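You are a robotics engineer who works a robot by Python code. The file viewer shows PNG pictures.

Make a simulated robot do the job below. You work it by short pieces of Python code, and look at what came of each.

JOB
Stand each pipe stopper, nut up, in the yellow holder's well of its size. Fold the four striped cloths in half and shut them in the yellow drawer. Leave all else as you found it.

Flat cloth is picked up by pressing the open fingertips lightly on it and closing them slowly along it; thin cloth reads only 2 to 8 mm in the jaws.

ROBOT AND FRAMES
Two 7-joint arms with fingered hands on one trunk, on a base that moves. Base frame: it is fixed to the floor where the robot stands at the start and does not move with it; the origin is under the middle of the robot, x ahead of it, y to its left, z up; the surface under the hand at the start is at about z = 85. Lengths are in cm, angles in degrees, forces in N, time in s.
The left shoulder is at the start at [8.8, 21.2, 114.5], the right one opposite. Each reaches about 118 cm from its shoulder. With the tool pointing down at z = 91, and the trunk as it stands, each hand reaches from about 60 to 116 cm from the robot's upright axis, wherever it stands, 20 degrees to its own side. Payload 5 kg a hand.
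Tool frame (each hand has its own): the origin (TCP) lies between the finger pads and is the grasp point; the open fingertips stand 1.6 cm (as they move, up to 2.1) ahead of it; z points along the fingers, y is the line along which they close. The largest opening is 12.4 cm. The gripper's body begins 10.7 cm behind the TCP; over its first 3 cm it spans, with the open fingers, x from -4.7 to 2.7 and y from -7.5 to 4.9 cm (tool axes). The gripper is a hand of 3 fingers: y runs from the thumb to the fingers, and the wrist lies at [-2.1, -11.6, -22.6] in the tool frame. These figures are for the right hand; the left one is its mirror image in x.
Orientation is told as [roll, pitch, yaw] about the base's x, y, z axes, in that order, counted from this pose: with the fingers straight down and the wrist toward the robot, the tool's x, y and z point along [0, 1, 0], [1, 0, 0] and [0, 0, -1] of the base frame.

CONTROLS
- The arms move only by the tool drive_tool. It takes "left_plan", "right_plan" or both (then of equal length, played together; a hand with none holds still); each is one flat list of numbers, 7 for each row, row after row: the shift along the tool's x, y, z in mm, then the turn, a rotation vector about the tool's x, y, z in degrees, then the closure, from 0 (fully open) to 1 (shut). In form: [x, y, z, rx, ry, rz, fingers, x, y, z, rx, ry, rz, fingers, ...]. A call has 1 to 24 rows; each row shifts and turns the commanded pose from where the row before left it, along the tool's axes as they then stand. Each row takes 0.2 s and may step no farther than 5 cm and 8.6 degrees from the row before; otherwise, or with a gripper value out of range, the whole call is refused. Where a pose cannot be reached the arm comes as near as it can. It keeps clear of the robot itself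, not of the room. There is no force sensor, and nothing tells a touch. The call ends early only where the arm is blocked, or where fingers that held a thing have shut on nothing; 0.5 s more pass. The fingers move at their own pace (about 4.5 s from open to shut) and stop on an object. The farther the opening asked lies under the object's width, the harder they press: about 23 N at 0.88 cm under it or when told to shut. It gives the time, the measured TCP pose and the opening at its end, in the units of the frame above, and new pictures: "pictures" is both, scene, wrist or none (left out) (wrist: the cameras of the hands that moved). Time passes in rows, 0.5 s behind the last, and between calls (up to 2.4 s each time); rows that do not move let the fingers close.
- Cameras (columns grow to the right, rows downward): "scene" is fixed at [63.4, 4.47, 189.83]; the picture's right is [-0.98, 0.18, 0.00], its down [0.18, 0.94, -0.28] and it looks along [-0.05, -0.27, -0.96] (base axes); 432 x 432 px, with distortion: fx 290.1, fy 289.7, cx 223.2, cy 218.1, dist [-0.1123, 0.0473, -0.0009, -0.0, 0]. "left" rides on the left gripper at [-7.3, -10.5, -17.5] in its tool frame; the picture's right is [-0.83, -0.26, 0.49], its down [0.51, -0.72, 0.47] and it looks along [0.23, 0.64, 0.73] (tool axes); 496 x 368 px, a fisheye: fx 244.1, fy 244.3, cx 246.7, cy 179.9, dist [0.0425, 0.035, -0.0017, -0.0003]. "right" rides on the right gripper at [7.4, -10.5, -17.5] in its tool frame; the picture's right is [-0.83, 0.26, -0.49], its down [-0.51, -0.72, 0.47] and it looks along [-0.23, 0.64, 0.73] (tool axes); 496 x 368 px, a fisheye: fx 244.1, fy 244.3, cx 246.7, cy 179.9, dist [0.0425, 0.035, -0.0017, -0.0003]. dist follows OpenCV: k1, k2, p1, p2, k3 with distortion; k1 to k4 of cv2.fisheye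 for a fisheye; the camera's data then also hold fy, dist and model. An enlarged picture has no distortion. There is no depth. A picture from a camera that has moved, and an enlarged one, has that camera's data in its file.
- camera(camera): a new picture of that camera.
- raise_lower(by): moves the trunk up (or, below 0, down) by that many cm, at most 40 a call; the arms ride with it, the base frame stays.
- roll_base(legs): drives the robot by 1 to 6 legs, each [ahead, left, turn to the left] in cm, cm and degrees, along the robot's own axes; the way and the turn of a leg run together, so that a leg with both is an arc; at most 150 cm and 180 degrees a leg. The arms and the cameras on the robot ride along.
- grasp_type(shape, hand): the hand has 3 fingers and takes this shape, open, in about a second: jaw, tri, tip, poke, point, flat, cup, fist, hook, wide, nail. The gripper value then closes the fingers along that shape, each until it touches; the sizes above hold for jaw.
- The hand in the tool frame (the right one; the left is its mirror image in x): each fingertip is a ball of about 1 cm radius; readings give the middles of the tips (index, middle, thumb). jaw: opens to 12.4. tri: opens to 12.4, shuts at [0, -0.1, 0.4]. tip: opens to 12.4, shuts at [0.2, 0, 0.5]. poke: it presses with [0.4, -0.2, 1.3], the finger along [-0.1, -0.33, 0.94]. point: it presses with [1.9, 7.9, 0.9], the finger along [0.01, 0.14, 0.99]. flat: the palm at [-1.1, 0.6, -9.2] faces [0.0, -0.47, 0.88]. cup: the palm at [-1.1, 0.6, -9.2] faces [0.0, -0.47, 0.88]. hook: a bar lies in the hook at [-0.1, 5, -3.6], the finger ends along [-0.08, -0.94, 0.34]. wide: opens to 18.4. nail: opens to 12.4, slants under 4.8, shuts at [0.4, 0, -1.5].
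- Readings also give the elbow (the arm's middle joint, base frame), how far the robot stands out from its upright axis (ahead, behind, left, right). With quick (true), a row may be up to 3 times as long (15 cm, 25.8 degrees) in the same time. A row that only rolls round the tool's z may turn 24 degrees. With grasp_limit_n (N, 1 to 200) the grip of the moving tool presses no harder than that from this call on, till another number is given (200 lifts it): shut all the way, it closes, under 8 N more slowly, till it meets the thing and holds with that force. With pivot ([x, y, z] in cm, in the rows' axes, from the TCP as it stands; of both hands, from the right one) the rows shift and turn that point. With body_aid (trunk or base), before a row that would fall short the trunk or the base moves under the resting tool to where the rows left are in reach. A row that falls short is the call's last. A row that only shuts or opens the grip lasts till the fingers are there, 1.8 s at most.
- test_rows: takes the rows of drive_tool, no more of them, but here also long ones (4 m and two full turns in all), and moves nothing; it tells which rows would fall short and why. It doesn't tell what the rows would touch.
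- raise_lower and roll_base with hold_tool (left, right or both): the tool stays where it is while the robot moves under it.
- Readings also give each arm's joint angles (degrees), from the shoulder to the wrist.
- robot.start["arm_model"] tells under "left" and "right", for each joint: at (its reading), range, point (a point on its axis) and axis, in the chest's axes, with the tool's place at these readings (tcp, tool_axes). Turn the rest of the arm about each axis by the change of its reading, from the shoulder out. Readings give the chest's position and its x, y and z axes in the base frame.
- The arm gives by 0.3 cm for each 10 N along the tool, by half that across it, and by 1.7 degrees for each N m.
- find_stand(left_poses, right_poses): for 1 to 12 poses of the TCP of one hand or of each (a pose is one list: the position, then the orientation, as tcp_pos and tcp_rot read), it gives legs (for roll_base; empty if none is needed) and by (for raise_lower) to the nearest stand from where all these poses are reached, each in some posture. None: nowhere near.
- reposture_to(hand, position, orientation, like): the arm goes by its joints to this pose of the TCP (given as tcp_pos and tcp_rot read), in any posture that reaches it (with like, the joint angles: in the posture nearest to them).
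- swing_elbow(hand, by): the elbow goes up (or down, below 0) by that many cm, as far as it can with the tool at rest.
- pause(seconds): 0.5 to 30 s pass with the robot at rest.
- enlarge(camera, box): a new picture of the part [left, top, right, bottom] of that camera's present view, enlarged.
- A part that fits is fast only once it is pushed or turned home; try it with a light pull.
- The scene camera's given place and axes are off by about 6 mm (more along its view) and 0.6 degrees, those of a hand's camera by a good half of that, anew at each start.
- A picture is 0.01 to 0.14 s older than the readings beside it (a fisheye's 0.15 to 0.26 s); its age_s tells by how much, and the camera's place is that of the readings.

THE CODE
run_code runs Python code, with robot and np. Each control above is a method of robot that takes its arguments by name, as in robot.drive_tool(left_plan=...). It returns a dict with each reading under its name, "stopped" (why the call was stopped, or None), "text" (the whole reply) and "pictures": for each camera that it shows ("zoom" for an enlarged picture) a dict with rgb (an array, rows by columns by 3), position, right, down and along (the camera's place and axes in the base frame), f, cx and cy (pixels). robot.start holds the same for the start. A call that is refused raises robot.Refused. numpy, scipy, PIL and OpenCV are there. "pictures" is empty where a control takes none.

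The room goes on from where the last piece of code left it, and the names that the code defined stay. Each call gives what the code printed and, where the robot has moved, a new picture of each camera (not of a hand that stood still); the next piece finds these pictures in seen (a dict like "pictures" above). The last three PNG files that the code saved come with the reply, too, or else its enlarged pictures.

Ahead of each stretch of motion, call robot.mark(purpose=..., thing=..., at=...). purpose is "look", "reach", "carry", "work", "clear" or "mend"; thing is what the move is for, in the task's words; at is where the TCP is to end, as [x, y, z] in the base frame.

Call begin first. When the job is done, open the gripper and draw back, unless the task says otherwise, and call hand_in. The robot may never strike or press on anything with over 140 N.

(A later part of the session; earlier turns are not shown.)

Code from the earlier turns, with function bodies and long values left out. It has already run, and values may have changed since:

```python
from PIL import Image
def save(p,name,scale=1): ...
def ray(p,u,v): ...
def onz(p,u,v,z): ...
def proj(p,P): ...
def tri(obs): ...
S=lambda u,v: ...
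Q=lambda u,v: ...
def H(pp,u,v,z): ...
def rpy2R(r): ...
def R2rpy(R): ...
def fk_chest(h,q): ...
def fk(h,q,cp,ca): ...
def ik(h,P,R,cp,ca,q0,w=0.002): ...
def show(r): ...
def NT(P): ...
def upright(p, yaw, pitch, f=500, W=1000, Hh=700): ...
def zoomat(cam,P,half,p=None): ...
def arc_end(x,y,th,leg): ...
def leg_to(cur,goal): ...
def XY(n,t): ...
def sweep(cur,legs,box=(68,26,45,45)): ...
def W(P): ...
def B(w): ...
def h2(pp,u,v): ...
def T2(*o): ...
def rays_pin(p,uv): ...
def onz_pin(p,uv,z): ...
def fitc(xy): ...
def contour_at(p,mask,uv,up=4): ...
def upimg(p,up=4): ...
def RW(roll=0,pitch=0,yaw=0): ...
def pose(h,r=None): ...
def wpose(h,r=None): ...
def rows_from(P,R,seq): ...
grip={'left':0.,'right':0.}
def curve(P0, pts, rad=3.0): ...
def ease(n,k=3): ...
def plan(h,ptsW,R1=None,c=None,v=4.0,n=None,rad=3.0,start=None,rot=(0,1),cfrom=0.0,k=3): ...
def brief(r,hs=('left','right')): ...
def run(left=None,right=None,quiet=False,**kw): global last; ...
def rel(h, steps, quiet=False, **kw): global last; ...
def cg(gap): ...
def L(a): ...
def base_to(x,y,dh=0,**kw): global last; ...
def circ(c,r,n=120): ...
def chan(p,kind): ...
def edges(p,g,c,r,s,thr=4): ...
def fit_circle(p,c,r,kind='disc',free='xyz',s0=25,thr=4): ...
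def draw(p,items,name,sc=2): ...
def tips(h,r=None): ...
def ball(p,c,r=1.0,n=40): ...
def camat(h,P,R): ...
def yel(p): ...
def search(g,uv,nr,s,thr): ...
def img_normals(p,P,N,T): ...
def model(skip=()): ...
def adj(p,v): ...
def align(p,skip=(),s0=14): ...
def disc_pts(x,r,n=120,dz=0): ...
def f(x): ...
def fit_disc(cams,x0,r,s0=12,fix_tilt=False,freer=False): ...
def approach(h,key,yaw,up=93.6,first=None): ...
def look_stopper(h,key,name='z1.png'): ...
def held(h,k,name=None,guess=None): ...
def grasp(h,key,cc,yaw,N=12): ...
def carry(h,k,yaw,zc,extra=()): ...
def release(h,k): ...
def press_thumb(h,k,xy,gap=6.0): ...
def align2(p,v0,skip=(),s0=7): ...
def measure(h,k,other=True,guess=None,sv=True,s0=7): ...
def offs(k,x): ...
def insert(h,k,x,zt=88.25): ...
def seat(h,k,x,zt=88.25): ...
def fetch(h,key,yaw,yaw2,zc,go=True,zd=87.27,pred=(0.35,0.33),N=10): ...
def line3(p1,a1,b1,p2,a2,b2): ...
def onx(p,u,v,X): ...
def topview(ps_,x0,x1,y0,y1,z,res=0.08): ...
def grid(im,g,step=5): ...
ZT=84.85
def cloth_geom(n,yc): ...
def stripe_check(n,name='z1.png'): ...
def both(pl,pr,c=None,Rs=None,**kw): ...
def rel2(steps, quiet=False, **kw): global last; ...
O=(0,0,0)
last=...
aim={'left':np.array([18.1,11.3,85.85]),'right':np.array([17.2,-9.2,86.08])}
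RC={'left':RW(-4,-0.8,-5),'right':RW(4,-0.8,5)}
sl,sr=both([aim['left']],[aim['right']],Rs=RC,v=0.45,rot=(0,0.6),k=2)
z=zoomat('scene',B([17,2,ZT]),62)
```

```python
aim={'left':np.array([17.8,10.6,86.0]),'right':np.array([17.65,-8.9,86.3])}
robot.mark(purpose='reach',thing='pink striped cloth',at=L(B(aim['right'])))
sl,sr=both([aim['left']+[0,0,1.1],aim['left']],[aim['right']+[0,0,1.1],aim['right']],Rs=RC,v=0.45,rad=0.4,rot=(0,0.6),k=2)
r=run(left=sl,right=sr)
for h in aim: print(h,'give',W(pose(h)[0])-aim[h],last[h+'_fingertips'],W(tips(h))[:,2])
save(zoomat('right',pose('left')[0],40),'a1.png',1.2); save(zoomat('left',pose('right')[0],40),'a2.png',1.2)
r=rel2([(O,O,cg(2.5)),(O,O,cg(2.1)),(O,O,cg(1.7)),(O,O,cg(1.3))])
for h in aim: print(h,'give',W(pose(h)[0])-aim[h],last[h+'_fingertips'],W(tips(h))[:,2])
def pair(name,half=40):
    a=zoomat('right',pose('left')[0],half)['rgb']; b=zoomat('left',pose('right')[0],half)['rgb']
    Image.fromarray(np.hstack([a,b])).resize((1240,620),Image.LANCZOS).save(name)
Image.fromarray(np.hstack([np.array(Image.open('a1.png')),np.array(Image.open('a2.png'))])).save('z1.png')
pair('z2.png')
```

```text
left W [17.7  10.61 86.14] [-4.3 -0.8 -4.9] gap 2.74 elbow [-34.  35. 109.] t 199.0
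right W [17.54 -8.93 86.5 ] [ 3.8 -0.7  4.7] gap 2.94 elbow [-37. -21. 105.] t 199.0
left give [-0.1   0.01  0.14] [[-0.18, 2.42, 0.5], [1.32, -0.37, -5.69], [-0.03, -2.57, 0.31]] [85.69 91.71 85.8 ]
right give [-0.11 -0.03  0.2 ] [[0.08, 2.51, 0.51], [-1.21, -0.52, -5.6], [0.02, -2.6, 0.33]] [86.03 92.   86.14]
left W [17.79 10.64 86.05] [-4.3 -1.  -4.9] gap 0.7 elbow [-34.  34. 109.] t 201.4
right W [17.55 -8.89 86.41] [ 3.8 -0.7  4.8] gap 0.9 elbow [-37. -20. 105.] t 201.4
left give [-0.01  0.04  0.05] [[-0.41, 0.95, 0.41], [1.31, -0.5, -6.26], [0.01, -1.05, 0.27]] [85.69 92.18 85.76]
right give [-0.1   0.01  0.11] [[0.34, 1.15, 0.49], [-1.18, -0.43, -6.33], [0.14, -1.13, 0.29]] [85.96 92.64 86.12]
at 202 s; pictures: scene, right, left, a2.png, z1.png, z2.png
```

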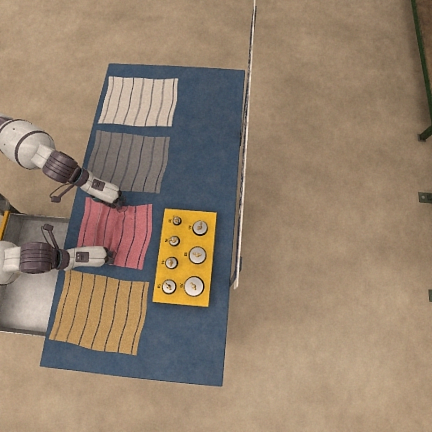

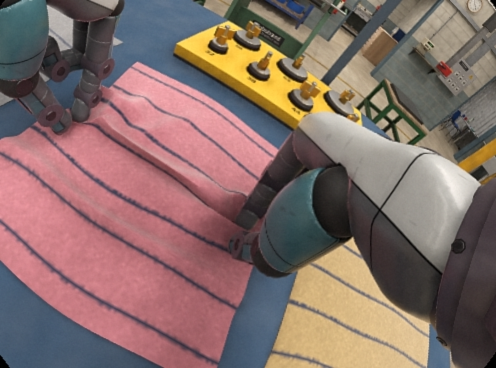

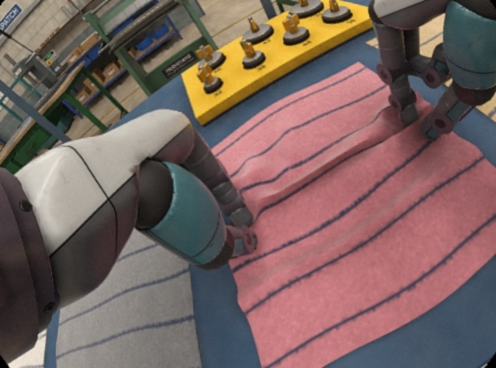

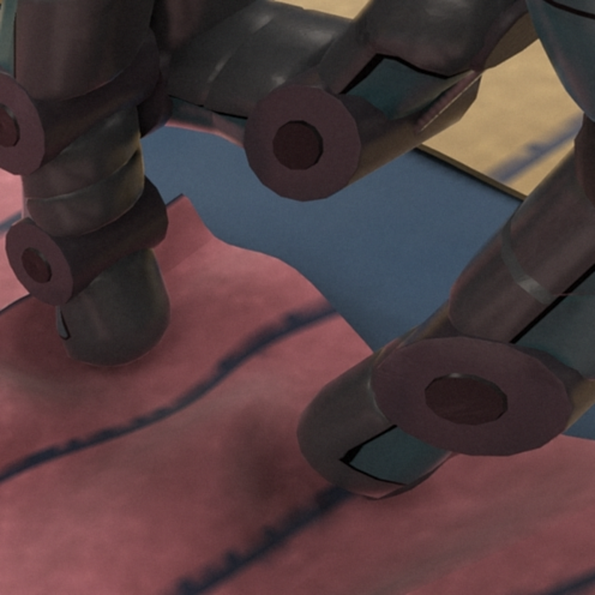

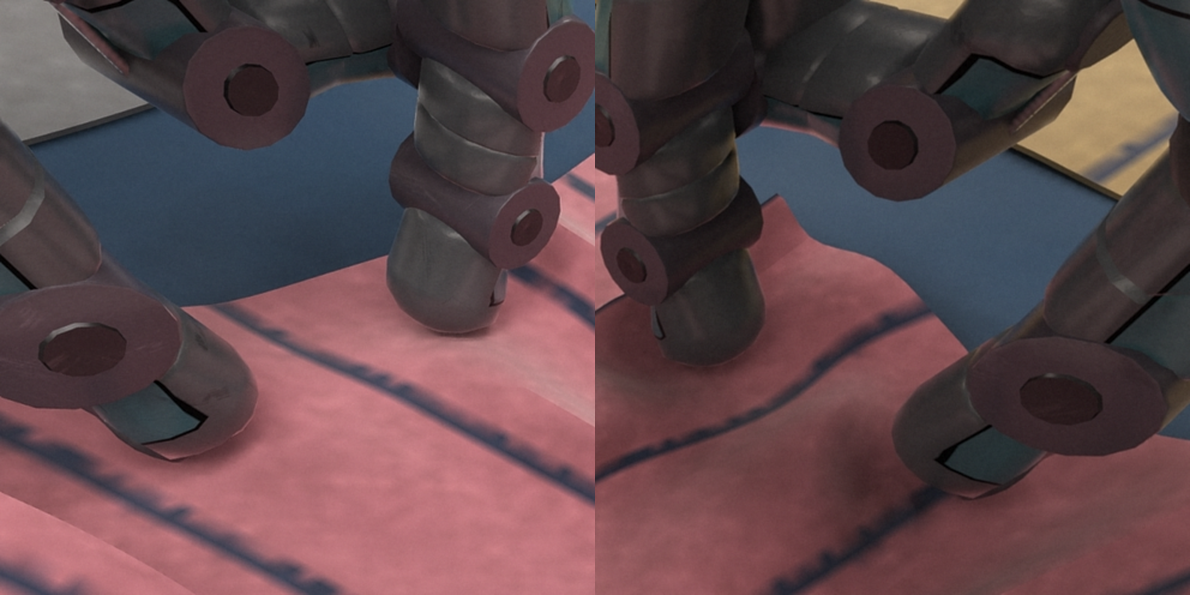

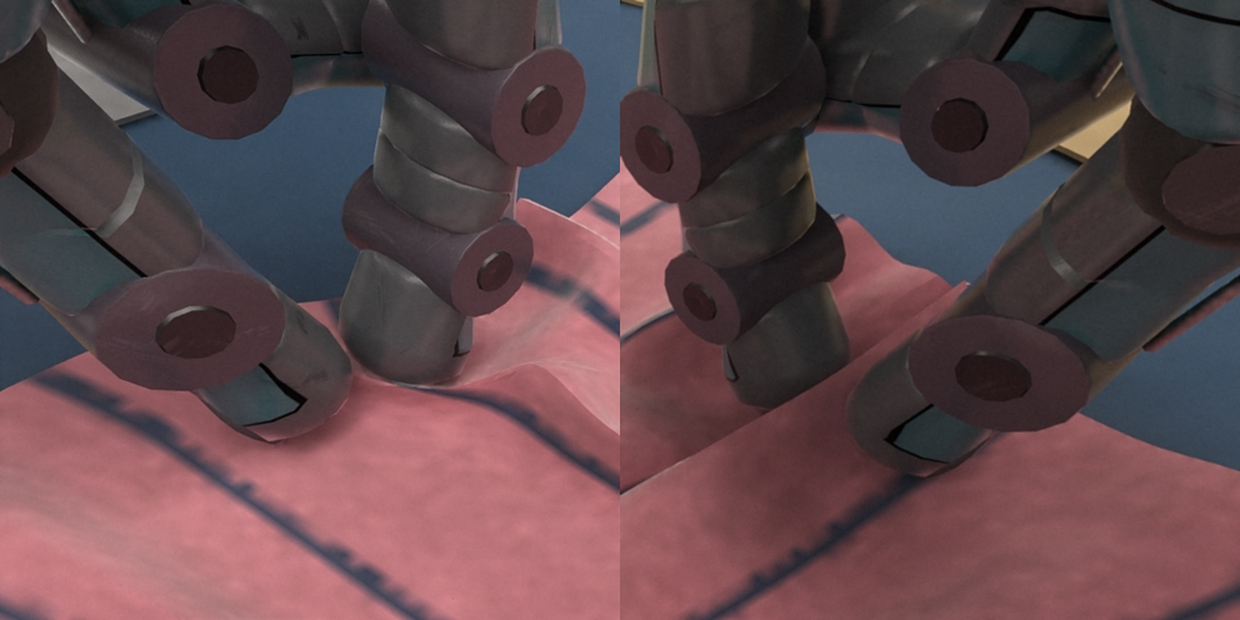

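```python
robot.mark(purpose='mend',thing='pink striped cloth',at=L(B([18.1,10.6,85.9])))
def rel2c(steps,quiet=False,**kw):
    # steps: list of ((dx,dy,dz,closure) left,(dx,dy,dz,closure) right)
    global last
    pl={}
    for i,h in enumerate(('left','right')):
        R=pose(h)[1]; pl[h+'_plan']=[float(x) for s in steps for x in [*(R.T@(B(np.array(s[i][:3],float))-B(np.zeros(3)))*10),0,0,0,s[i][3]]]; grip[h]=steps[-1][i][3]
    r=robot.drive_tool(**pl,**kw); last=r
    if not quiet or r['stopped']: brief(r)
    return r
gl=grip['left']
r=rel2c([((0,0,0.9,gl),(0,0,0,1.0)),((0,0,0.8,cg(3.0)),(0,0,0,1.0)),((0,0,0,cg(3.0)),(0,0,0,1.0))])
for h in aim: print(h,last[h+'_fingertips'],W(tips(h))[:,2])
sc=stripe_check('pink','z1.png'); pair('z2.png',45)
```

```text
left W [17.77 10.59 87.67] [-4.3 -0.9 -4.9] gap 3.02 elbow [-34.  35. 109.] t 203.3
right W [17.58 -8.86 86.47] [ 3.8 -0.7  4.8] gap 0.5 elbow [-37. -21. 105.] t 203.3
left [[-0.15, 2.39, 0.44], [1.27, -0.39, -5.75], [0.02, -2.69, 0.27]] [87.28 93.3  87.36]
right [[0.42, 0.69, 0.42], [-1.21, -0.33, -7.12], [0.03, -1.06, 0.3]] [86.09 93.49 86.16]
left stripe seen at 18.92 scene 18.25
right stripe seen at 18.16 scene 17.75
at 203 s; pictures: scene, right, left, z1.png, z2.png
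```

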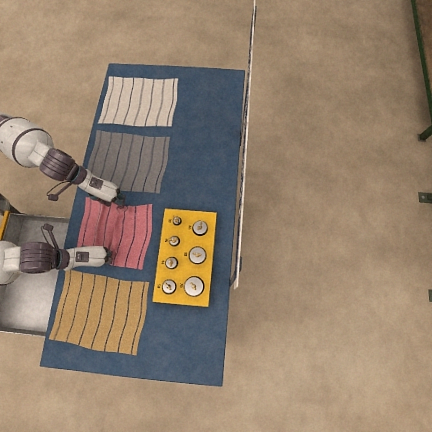

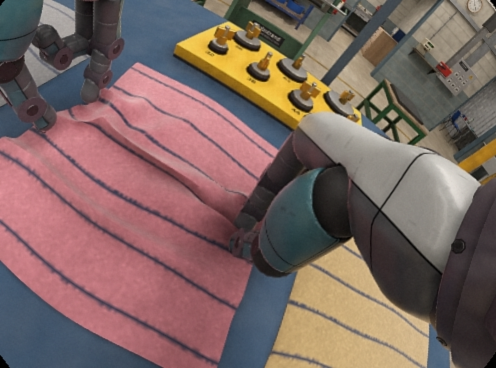

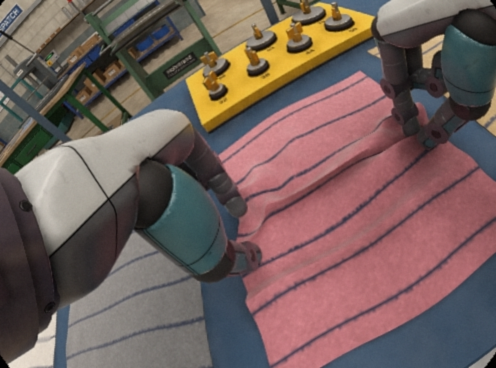

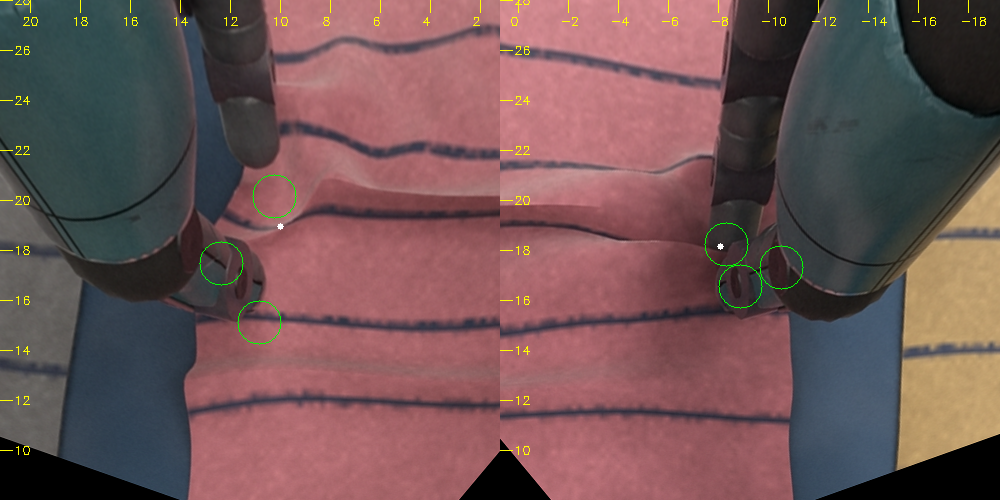

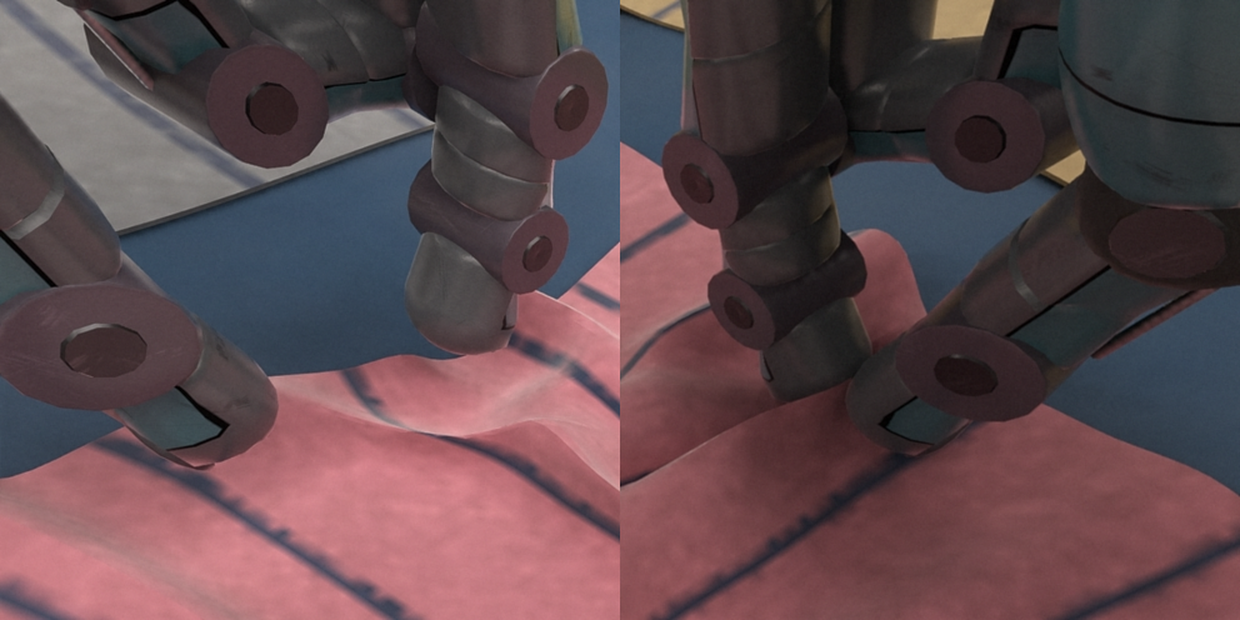

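```python
aim['left']=np.array([18.45,9.3,85.88]); RC['left']=RW(-4,-0.2,-5)
r=run(left=plan('left',[aim['left']+[0,0,1.6],aim['left']],RC['left'],v=0.5,rad=0.5,rot=(0,0.6),k=2))
h='left'; print(h,'give',W(pose(h)[0])-aim[h],last[h+'_fingertips'],W(tips(h))[:,2])
pair('z1.png')
r=rel('left',[(0,0,0,cg(2.5)),(0,0,0,cg(2.1)),(0,0,0,cg(1.7)),(0,0,0,cg(1.3))])
print(h,'give',W(pose(h)[0])-aim[h],last[h+'_fingertips'],W(tips(h))[:,2])
pair('z2.png',32)
```

```text
left W [18.5   9.26 86.12] [-4.  -0.1 -5. ] gap 3.05 elbow [-33.  33. 110.] t 205.1
left give [ 0.05 -0.04  0.24] [[-0.15, 2.39, 0.44], [1.27, -0.39, -5.75], [0.02, -2.69, 0.27]] [85.7  91.77 85.84]
left W [18.45  9.24 86.04] [-4.  -0.1 -5. ] gap 1.29 elbow [-33.  33. 110.] t 206.7
left give [ 0.   -0.06  0.16] [[-0.34, 0.89, 0.31], [1.18, -0.34, -7.09], [-0.08, -1.06, 0.16]] [85.76 93.03 85.88]
at 207 s; pictures: scene, left, z1.png, z2.png
```

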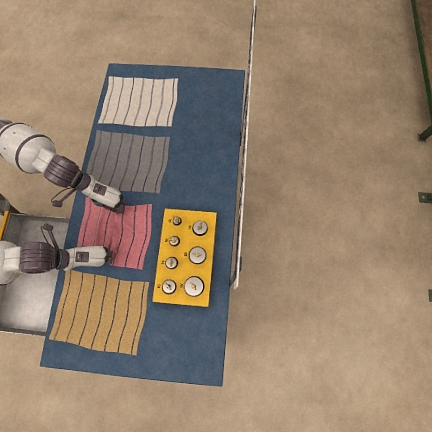

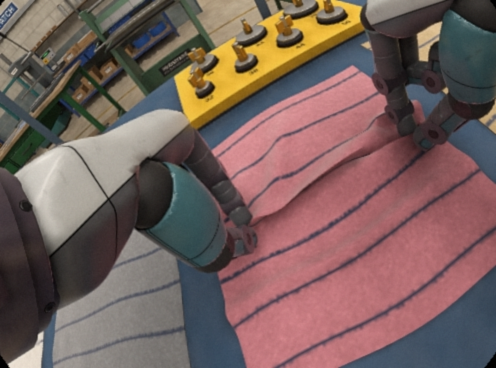

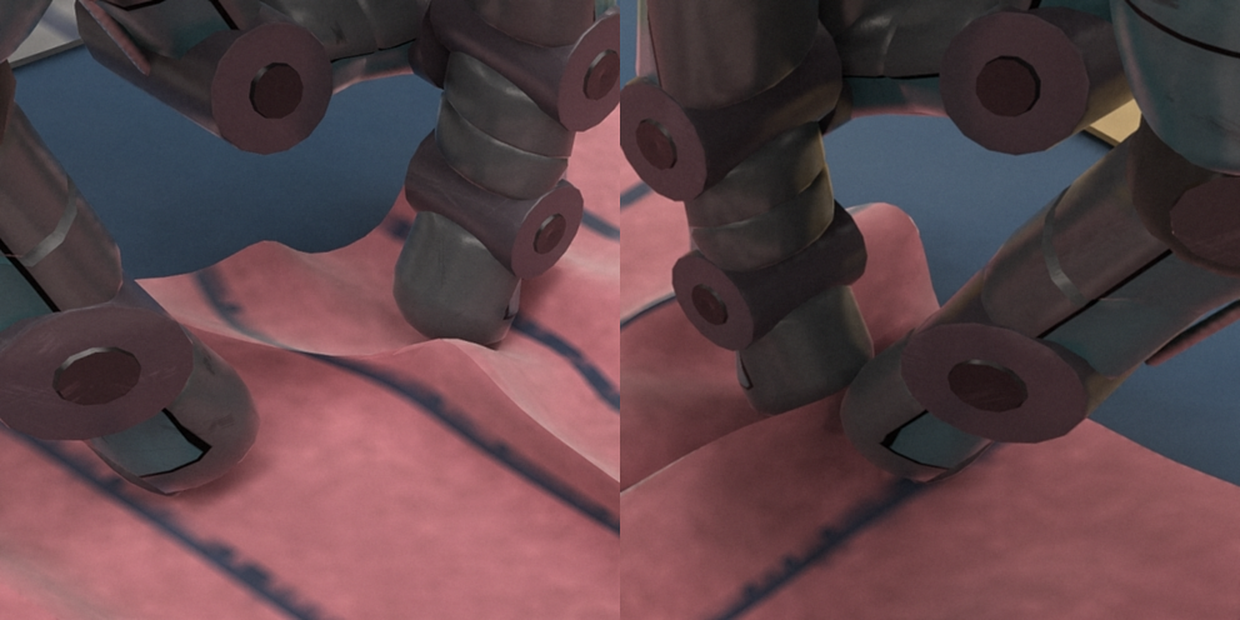

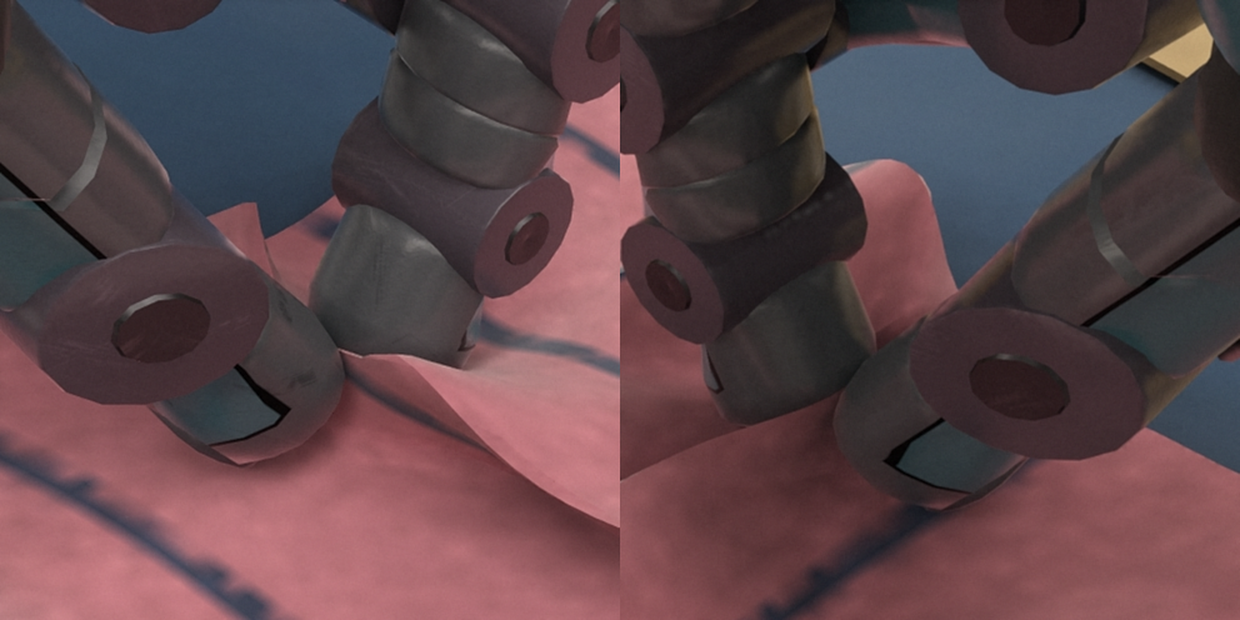

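```python
robot.mark(purpose='work',thing='pink striped cloth',at=L(B([17.6,-8.9,103])))
r=rel('left',[(0,0,0,1.0)])
r=rel2([((0,0,0.4),(0,0,0.4),1.0),((0,0,0.8),(0,0,0.8),1.0),((0,0,1.0),(0,0,1.0),1.0),((0,0,0.8),(0,0,0.8),1.0)])
for h in aim: print(h,last[h+'_fingertips'])
pair('z2.png',45)
```

```text
left W [18.47  9.25 86.05] [-4.  -0.1 -4.9] gap 0.87 elbow [-33.  33. 110.] t 207.6
left W [18.52  9.33 88.87] [-3.9  0.  -4.9] gap 0.76 elbow [-32.  33. 111.] t 208.9
right W [17.63 -8.84 89.27] [ 3.8 -0.7  4.8] gap 0.5 elbow [-37. -21. 106.] t 208.9
left [[-0.53, 0.83, 0.44], [1.19, -0.26, -7.03], [-0.08, -1.06, 0.16]]
right [[0.42, 0.69, 0.42], [-1.21, -0.33, -7.12], [0.03, -1.06, 0.3]]
at 209 s; pictures: scene, right, left, z2.png
```

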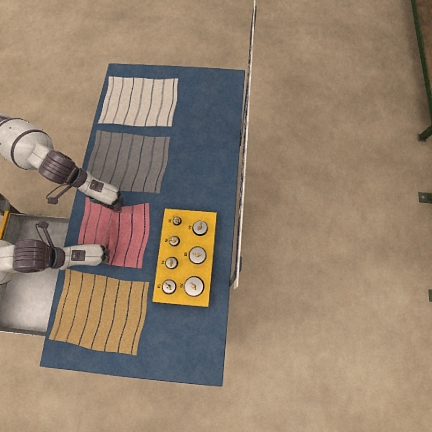

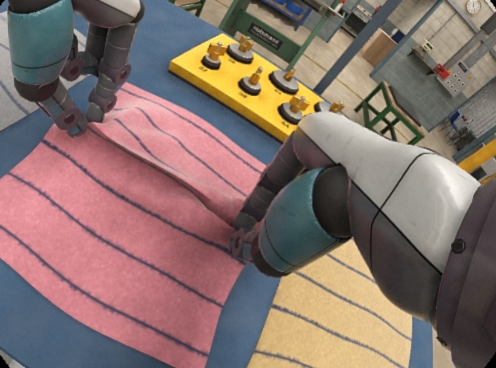

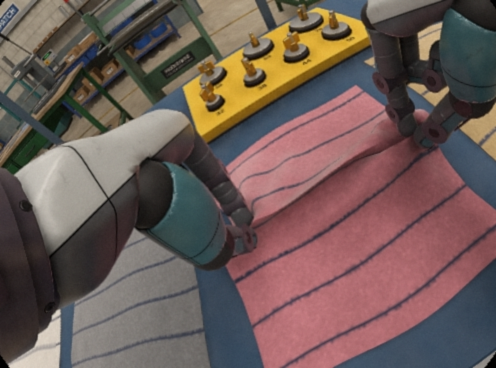

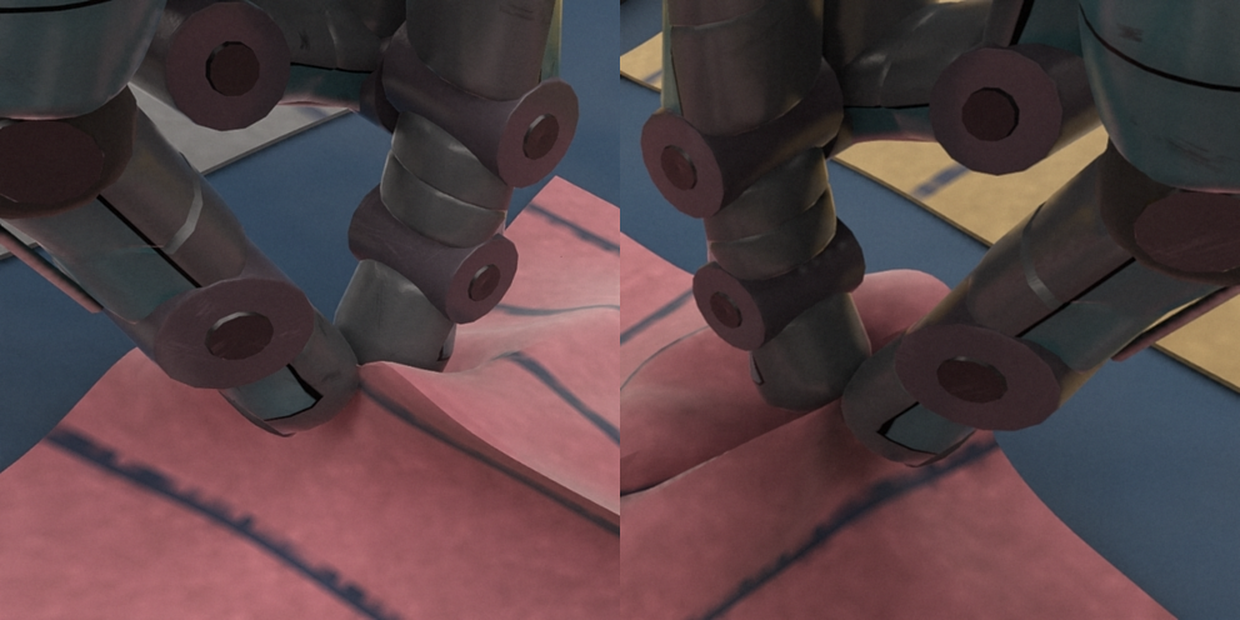

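```python
Pl,Pr=W(pose('left')[0]),W(pose('right')[0])
sl,sr=both([[18.0,Pl[1]+0.15,104.0]],[[18.0,Pr[1]-0.15,104.4]],v=2.0,k=3)
r=run(left=sl,right=sr)
save(zoomat('scene',B([18,0,95]),55),'z1.png',2)
save(zoomat('right',B([18,2,95]),130),'z2.png',2); save(zoomat('left',B([18,-2,95]),130),'z3.png',2)
```

```text
left W [ 18.02   9.41 104.04] [-4.   0.1 -4.8] gap 0.76 elbow [-30.  36. 115.] t 211.8
right W [ 18.    -8.98 104.46] [ 3.9 -0.7  4.8] gap 0.14 elbow [-34. -22. 111.] t 211.8
at 213 s; pictures: scene, right, left, z1.png, z2.png, z3.png
```

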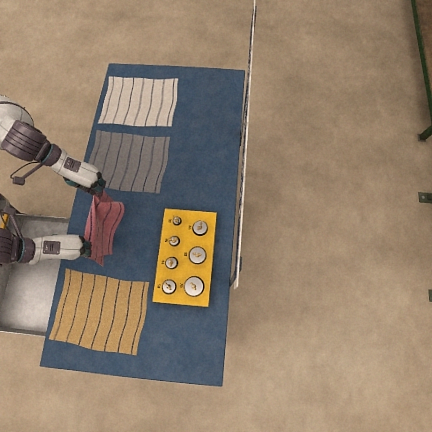

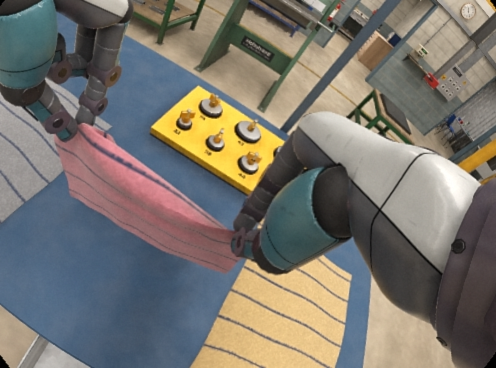

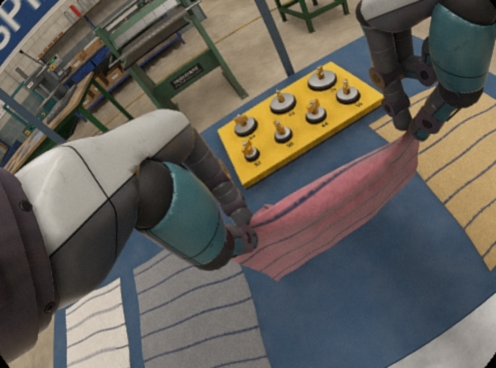

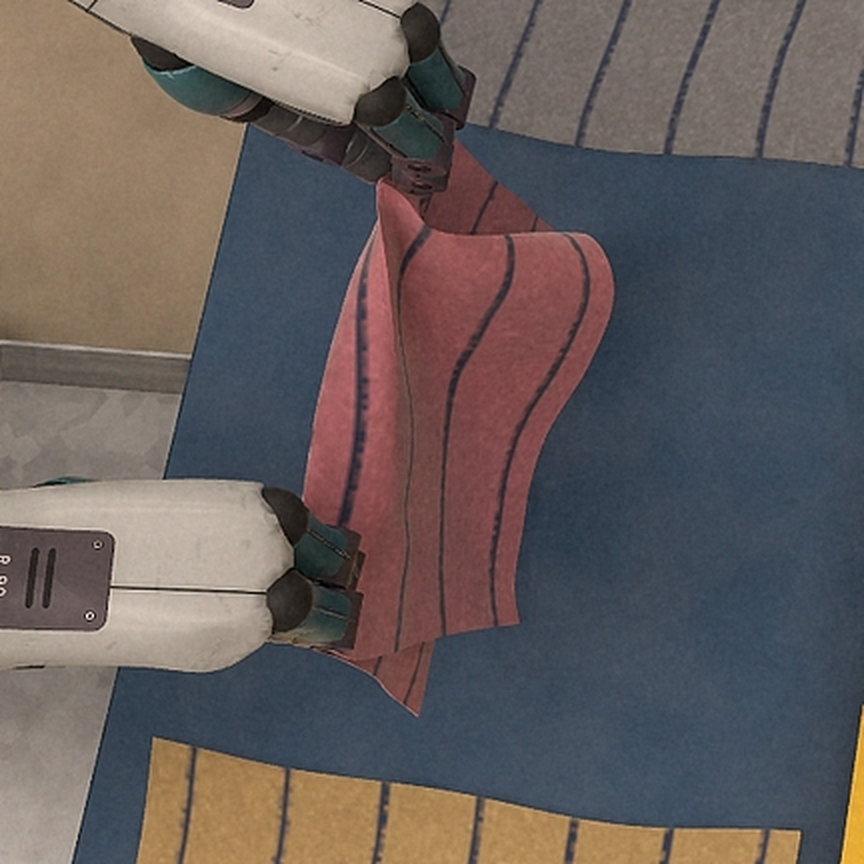

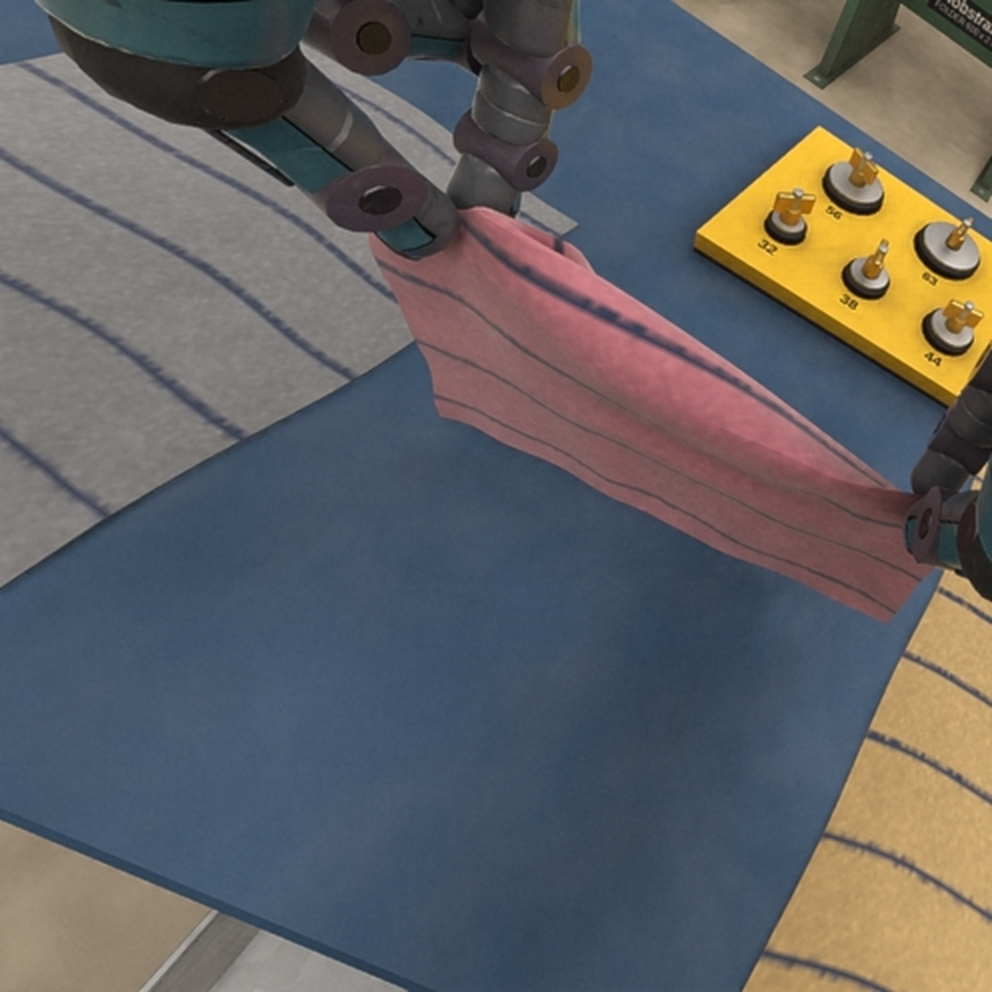

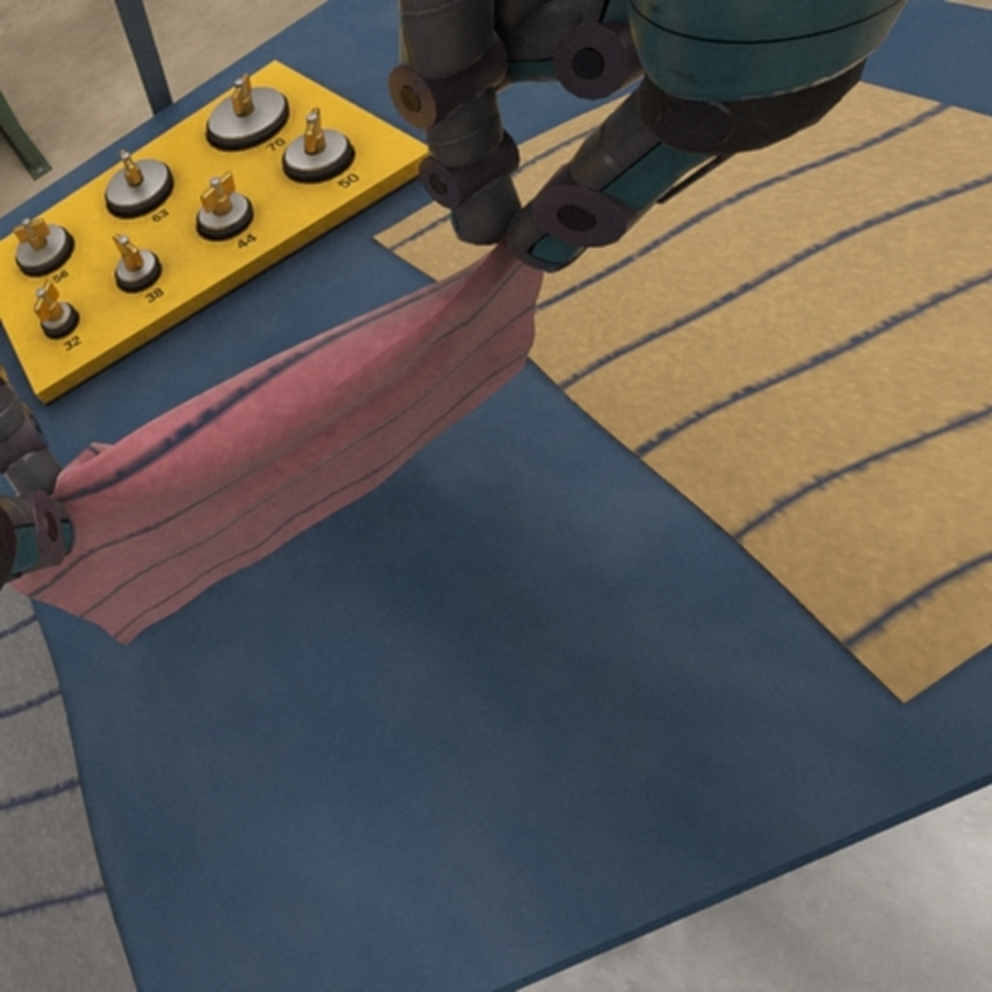

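```python
DZ={'left':0.,'right':0.35}
def two(pts,half,c=None,start=None,**kw):
    # pts: path of the point midway between the hands; half: half the spacing (scalar or one for each point)
    hs=np.broadcast_to(half,len(pts)); P={h:[np.array(p,float)+[0,s*a,DZ[h]] for p,a in zip(pts,hs)] for h,s in (('left',1),('right',-1))}
    st=start or {'left':None,'right':None}; Rs=kw.pop('Rs',None) or {'left':None,'right':None}
    if 'n' not in kw: kw['n']=max(len(plan(h,P[h],Rs[h],c,start=st[h],**kw)) for h in P)
    return {h:plan(h,P[h],Rs[h],c,start=st[h],**kw) for h in P}
def ends(s): return {h:s[h][-1][:2] for h in s}
def cat(*ss): return {h:sum([s[h] for s in ss],[]) for h in ('left','right')}
YD=-14.0
half=(W(pose('left')[0])[1]-W(pose('right')[0])[1])/2
robot.mark(purpose='carry',thing='pink striped cloth',at=L(B([-21,YD-half,73.8])))
s1=two([[-6.5,YD,103.5],[-6,YD,95],[-4,YD,89.0]],half+0.15,v=3.0,rad=5)
r=run(**s1); assert not r['stopped']
save(zoomat('right',B([-4,YD,79]),120),'z1.png',2); save(zoomat('left',B([-4,YD,79]),120),'z2.png',2)
```

```text
left W [-4.03 -4.5  89.02] [-4.  -0.1 -5. ] gap 0.45 elbow [-39.  36. 102.] t 217.6
right W [ -3.99 -23.53  89.23] [ 3.9 -0.6  4.7] gap 0.11 elbow [-57. -35.  98.] t 217.6
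at 218 s; pictures: scene, right, left, z1.png, z2.png
```

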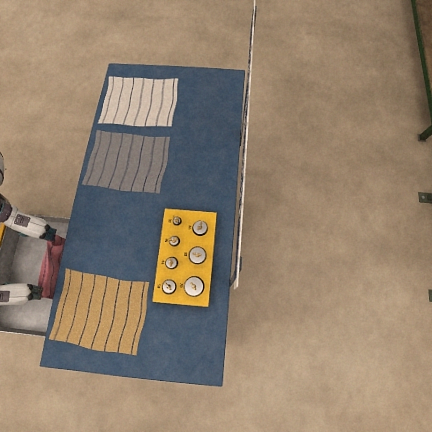

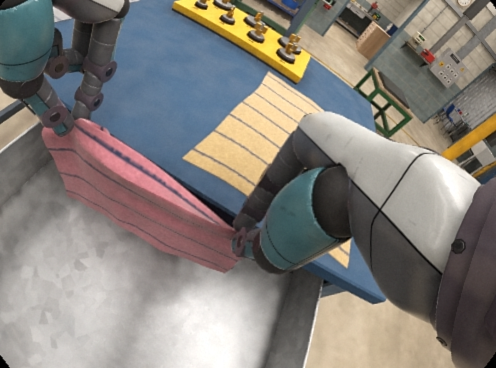

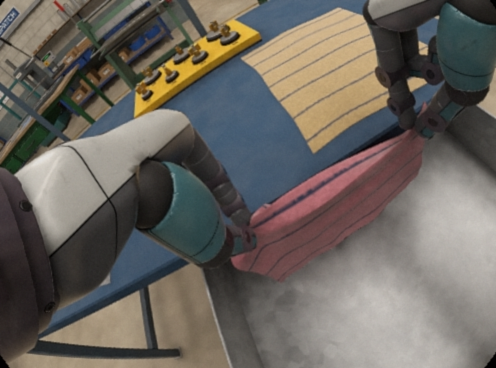

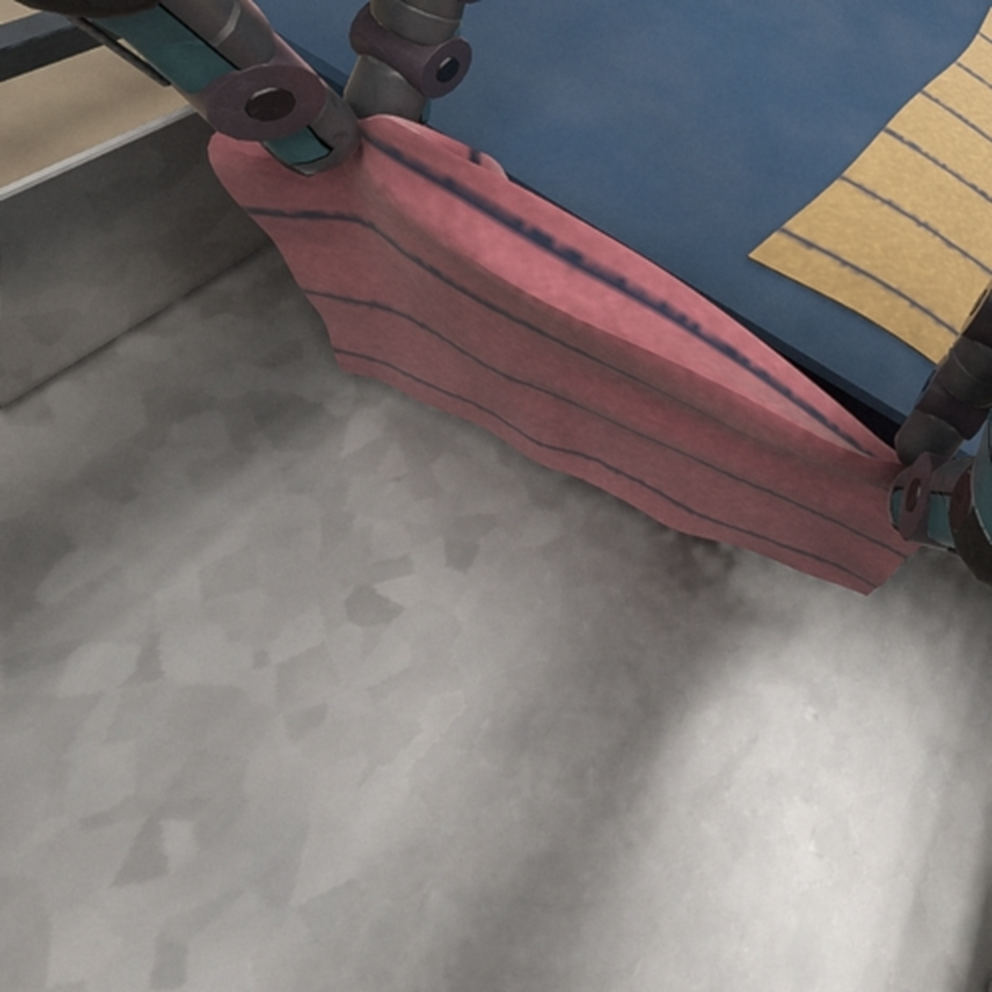

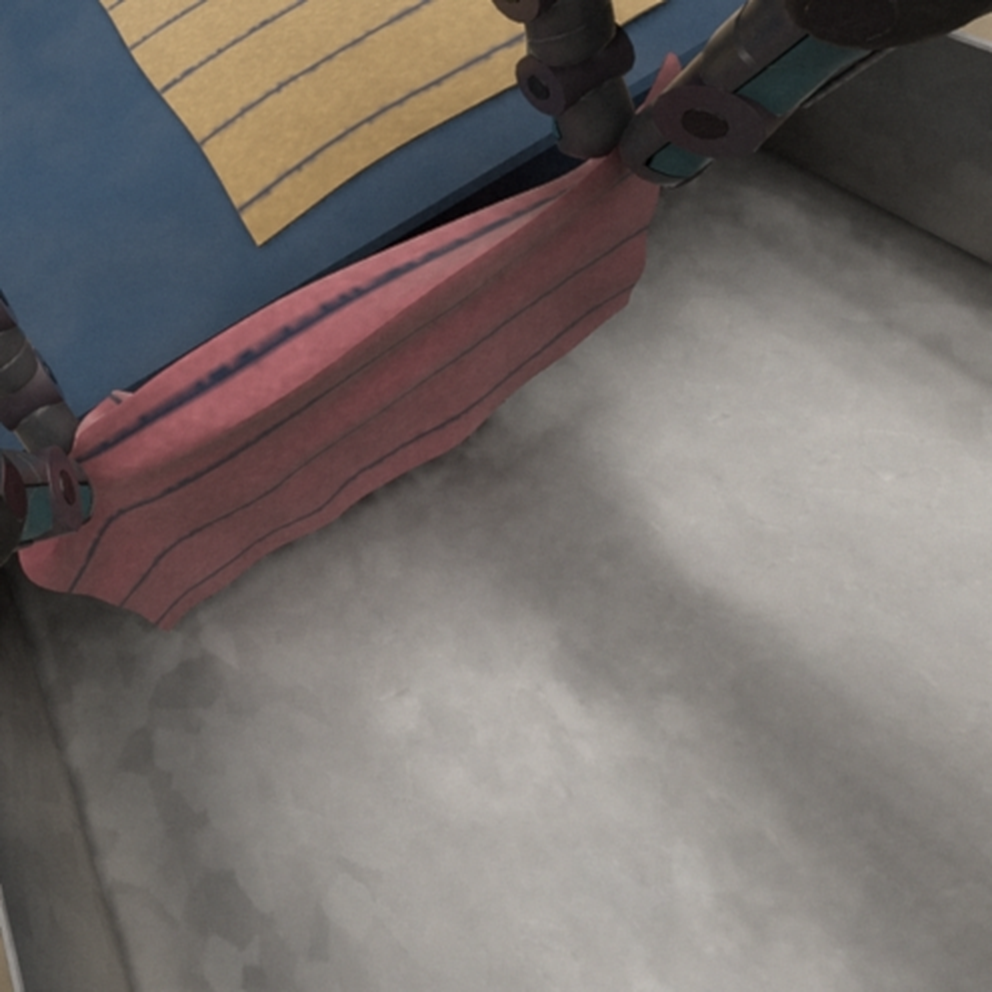

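```python
a=zoomat('right',B([-4,YD,79]),120); b=zoomat('left',B([-4,YD,79]),120)
print(T2((a,343,372),(b,167,629)),T2((a,866,596),(b,628,303)))
print('wall foot',line3(a,(10,405),(265,247),b,(75,790),(130,980)))
half=(W(pose('left')[0])[1]-W(pose('right')[0])[1])/2
s=two([[-7.5,YD,86.6],[-19.5,YD,74.2],[-20.8,YD,73.3]],half,v=1.6,rad=2.5,k=2)
r=run(**s)
save(zoomat('right',B([-13,YD,72]),140),'z1.png',2); save(zoomat('left',B([-13,YD,72]),140),'z2.png',2); save(zoomat('scene',B([-12,YD,75]),55),'z3.png',2)
```

```text
(array([-5.21, -1.99, 72.9 ]), array([0.24, 0.24])) (array([ -3.18, -26.87,  74.44]), array([0.19, 0.19]))
wall foot [[ -8.74   5.67  71.18]
 [-15.6    6.06  70.65]]
left W [-20.88  -4.48  73.3 ] [-4.1 -0.1 -5.1] gap 0.45 elbow [-51.  40.  94.] t 222.6
right W [-20.7  -23.54  73.67] [ 3.9 -0.7  4.7] gap 0.11 elbow [-76. -35.  94.] t 222.6
at 224 s; pictures: scene, right, left, z1.png, z2.png, z3.png
```

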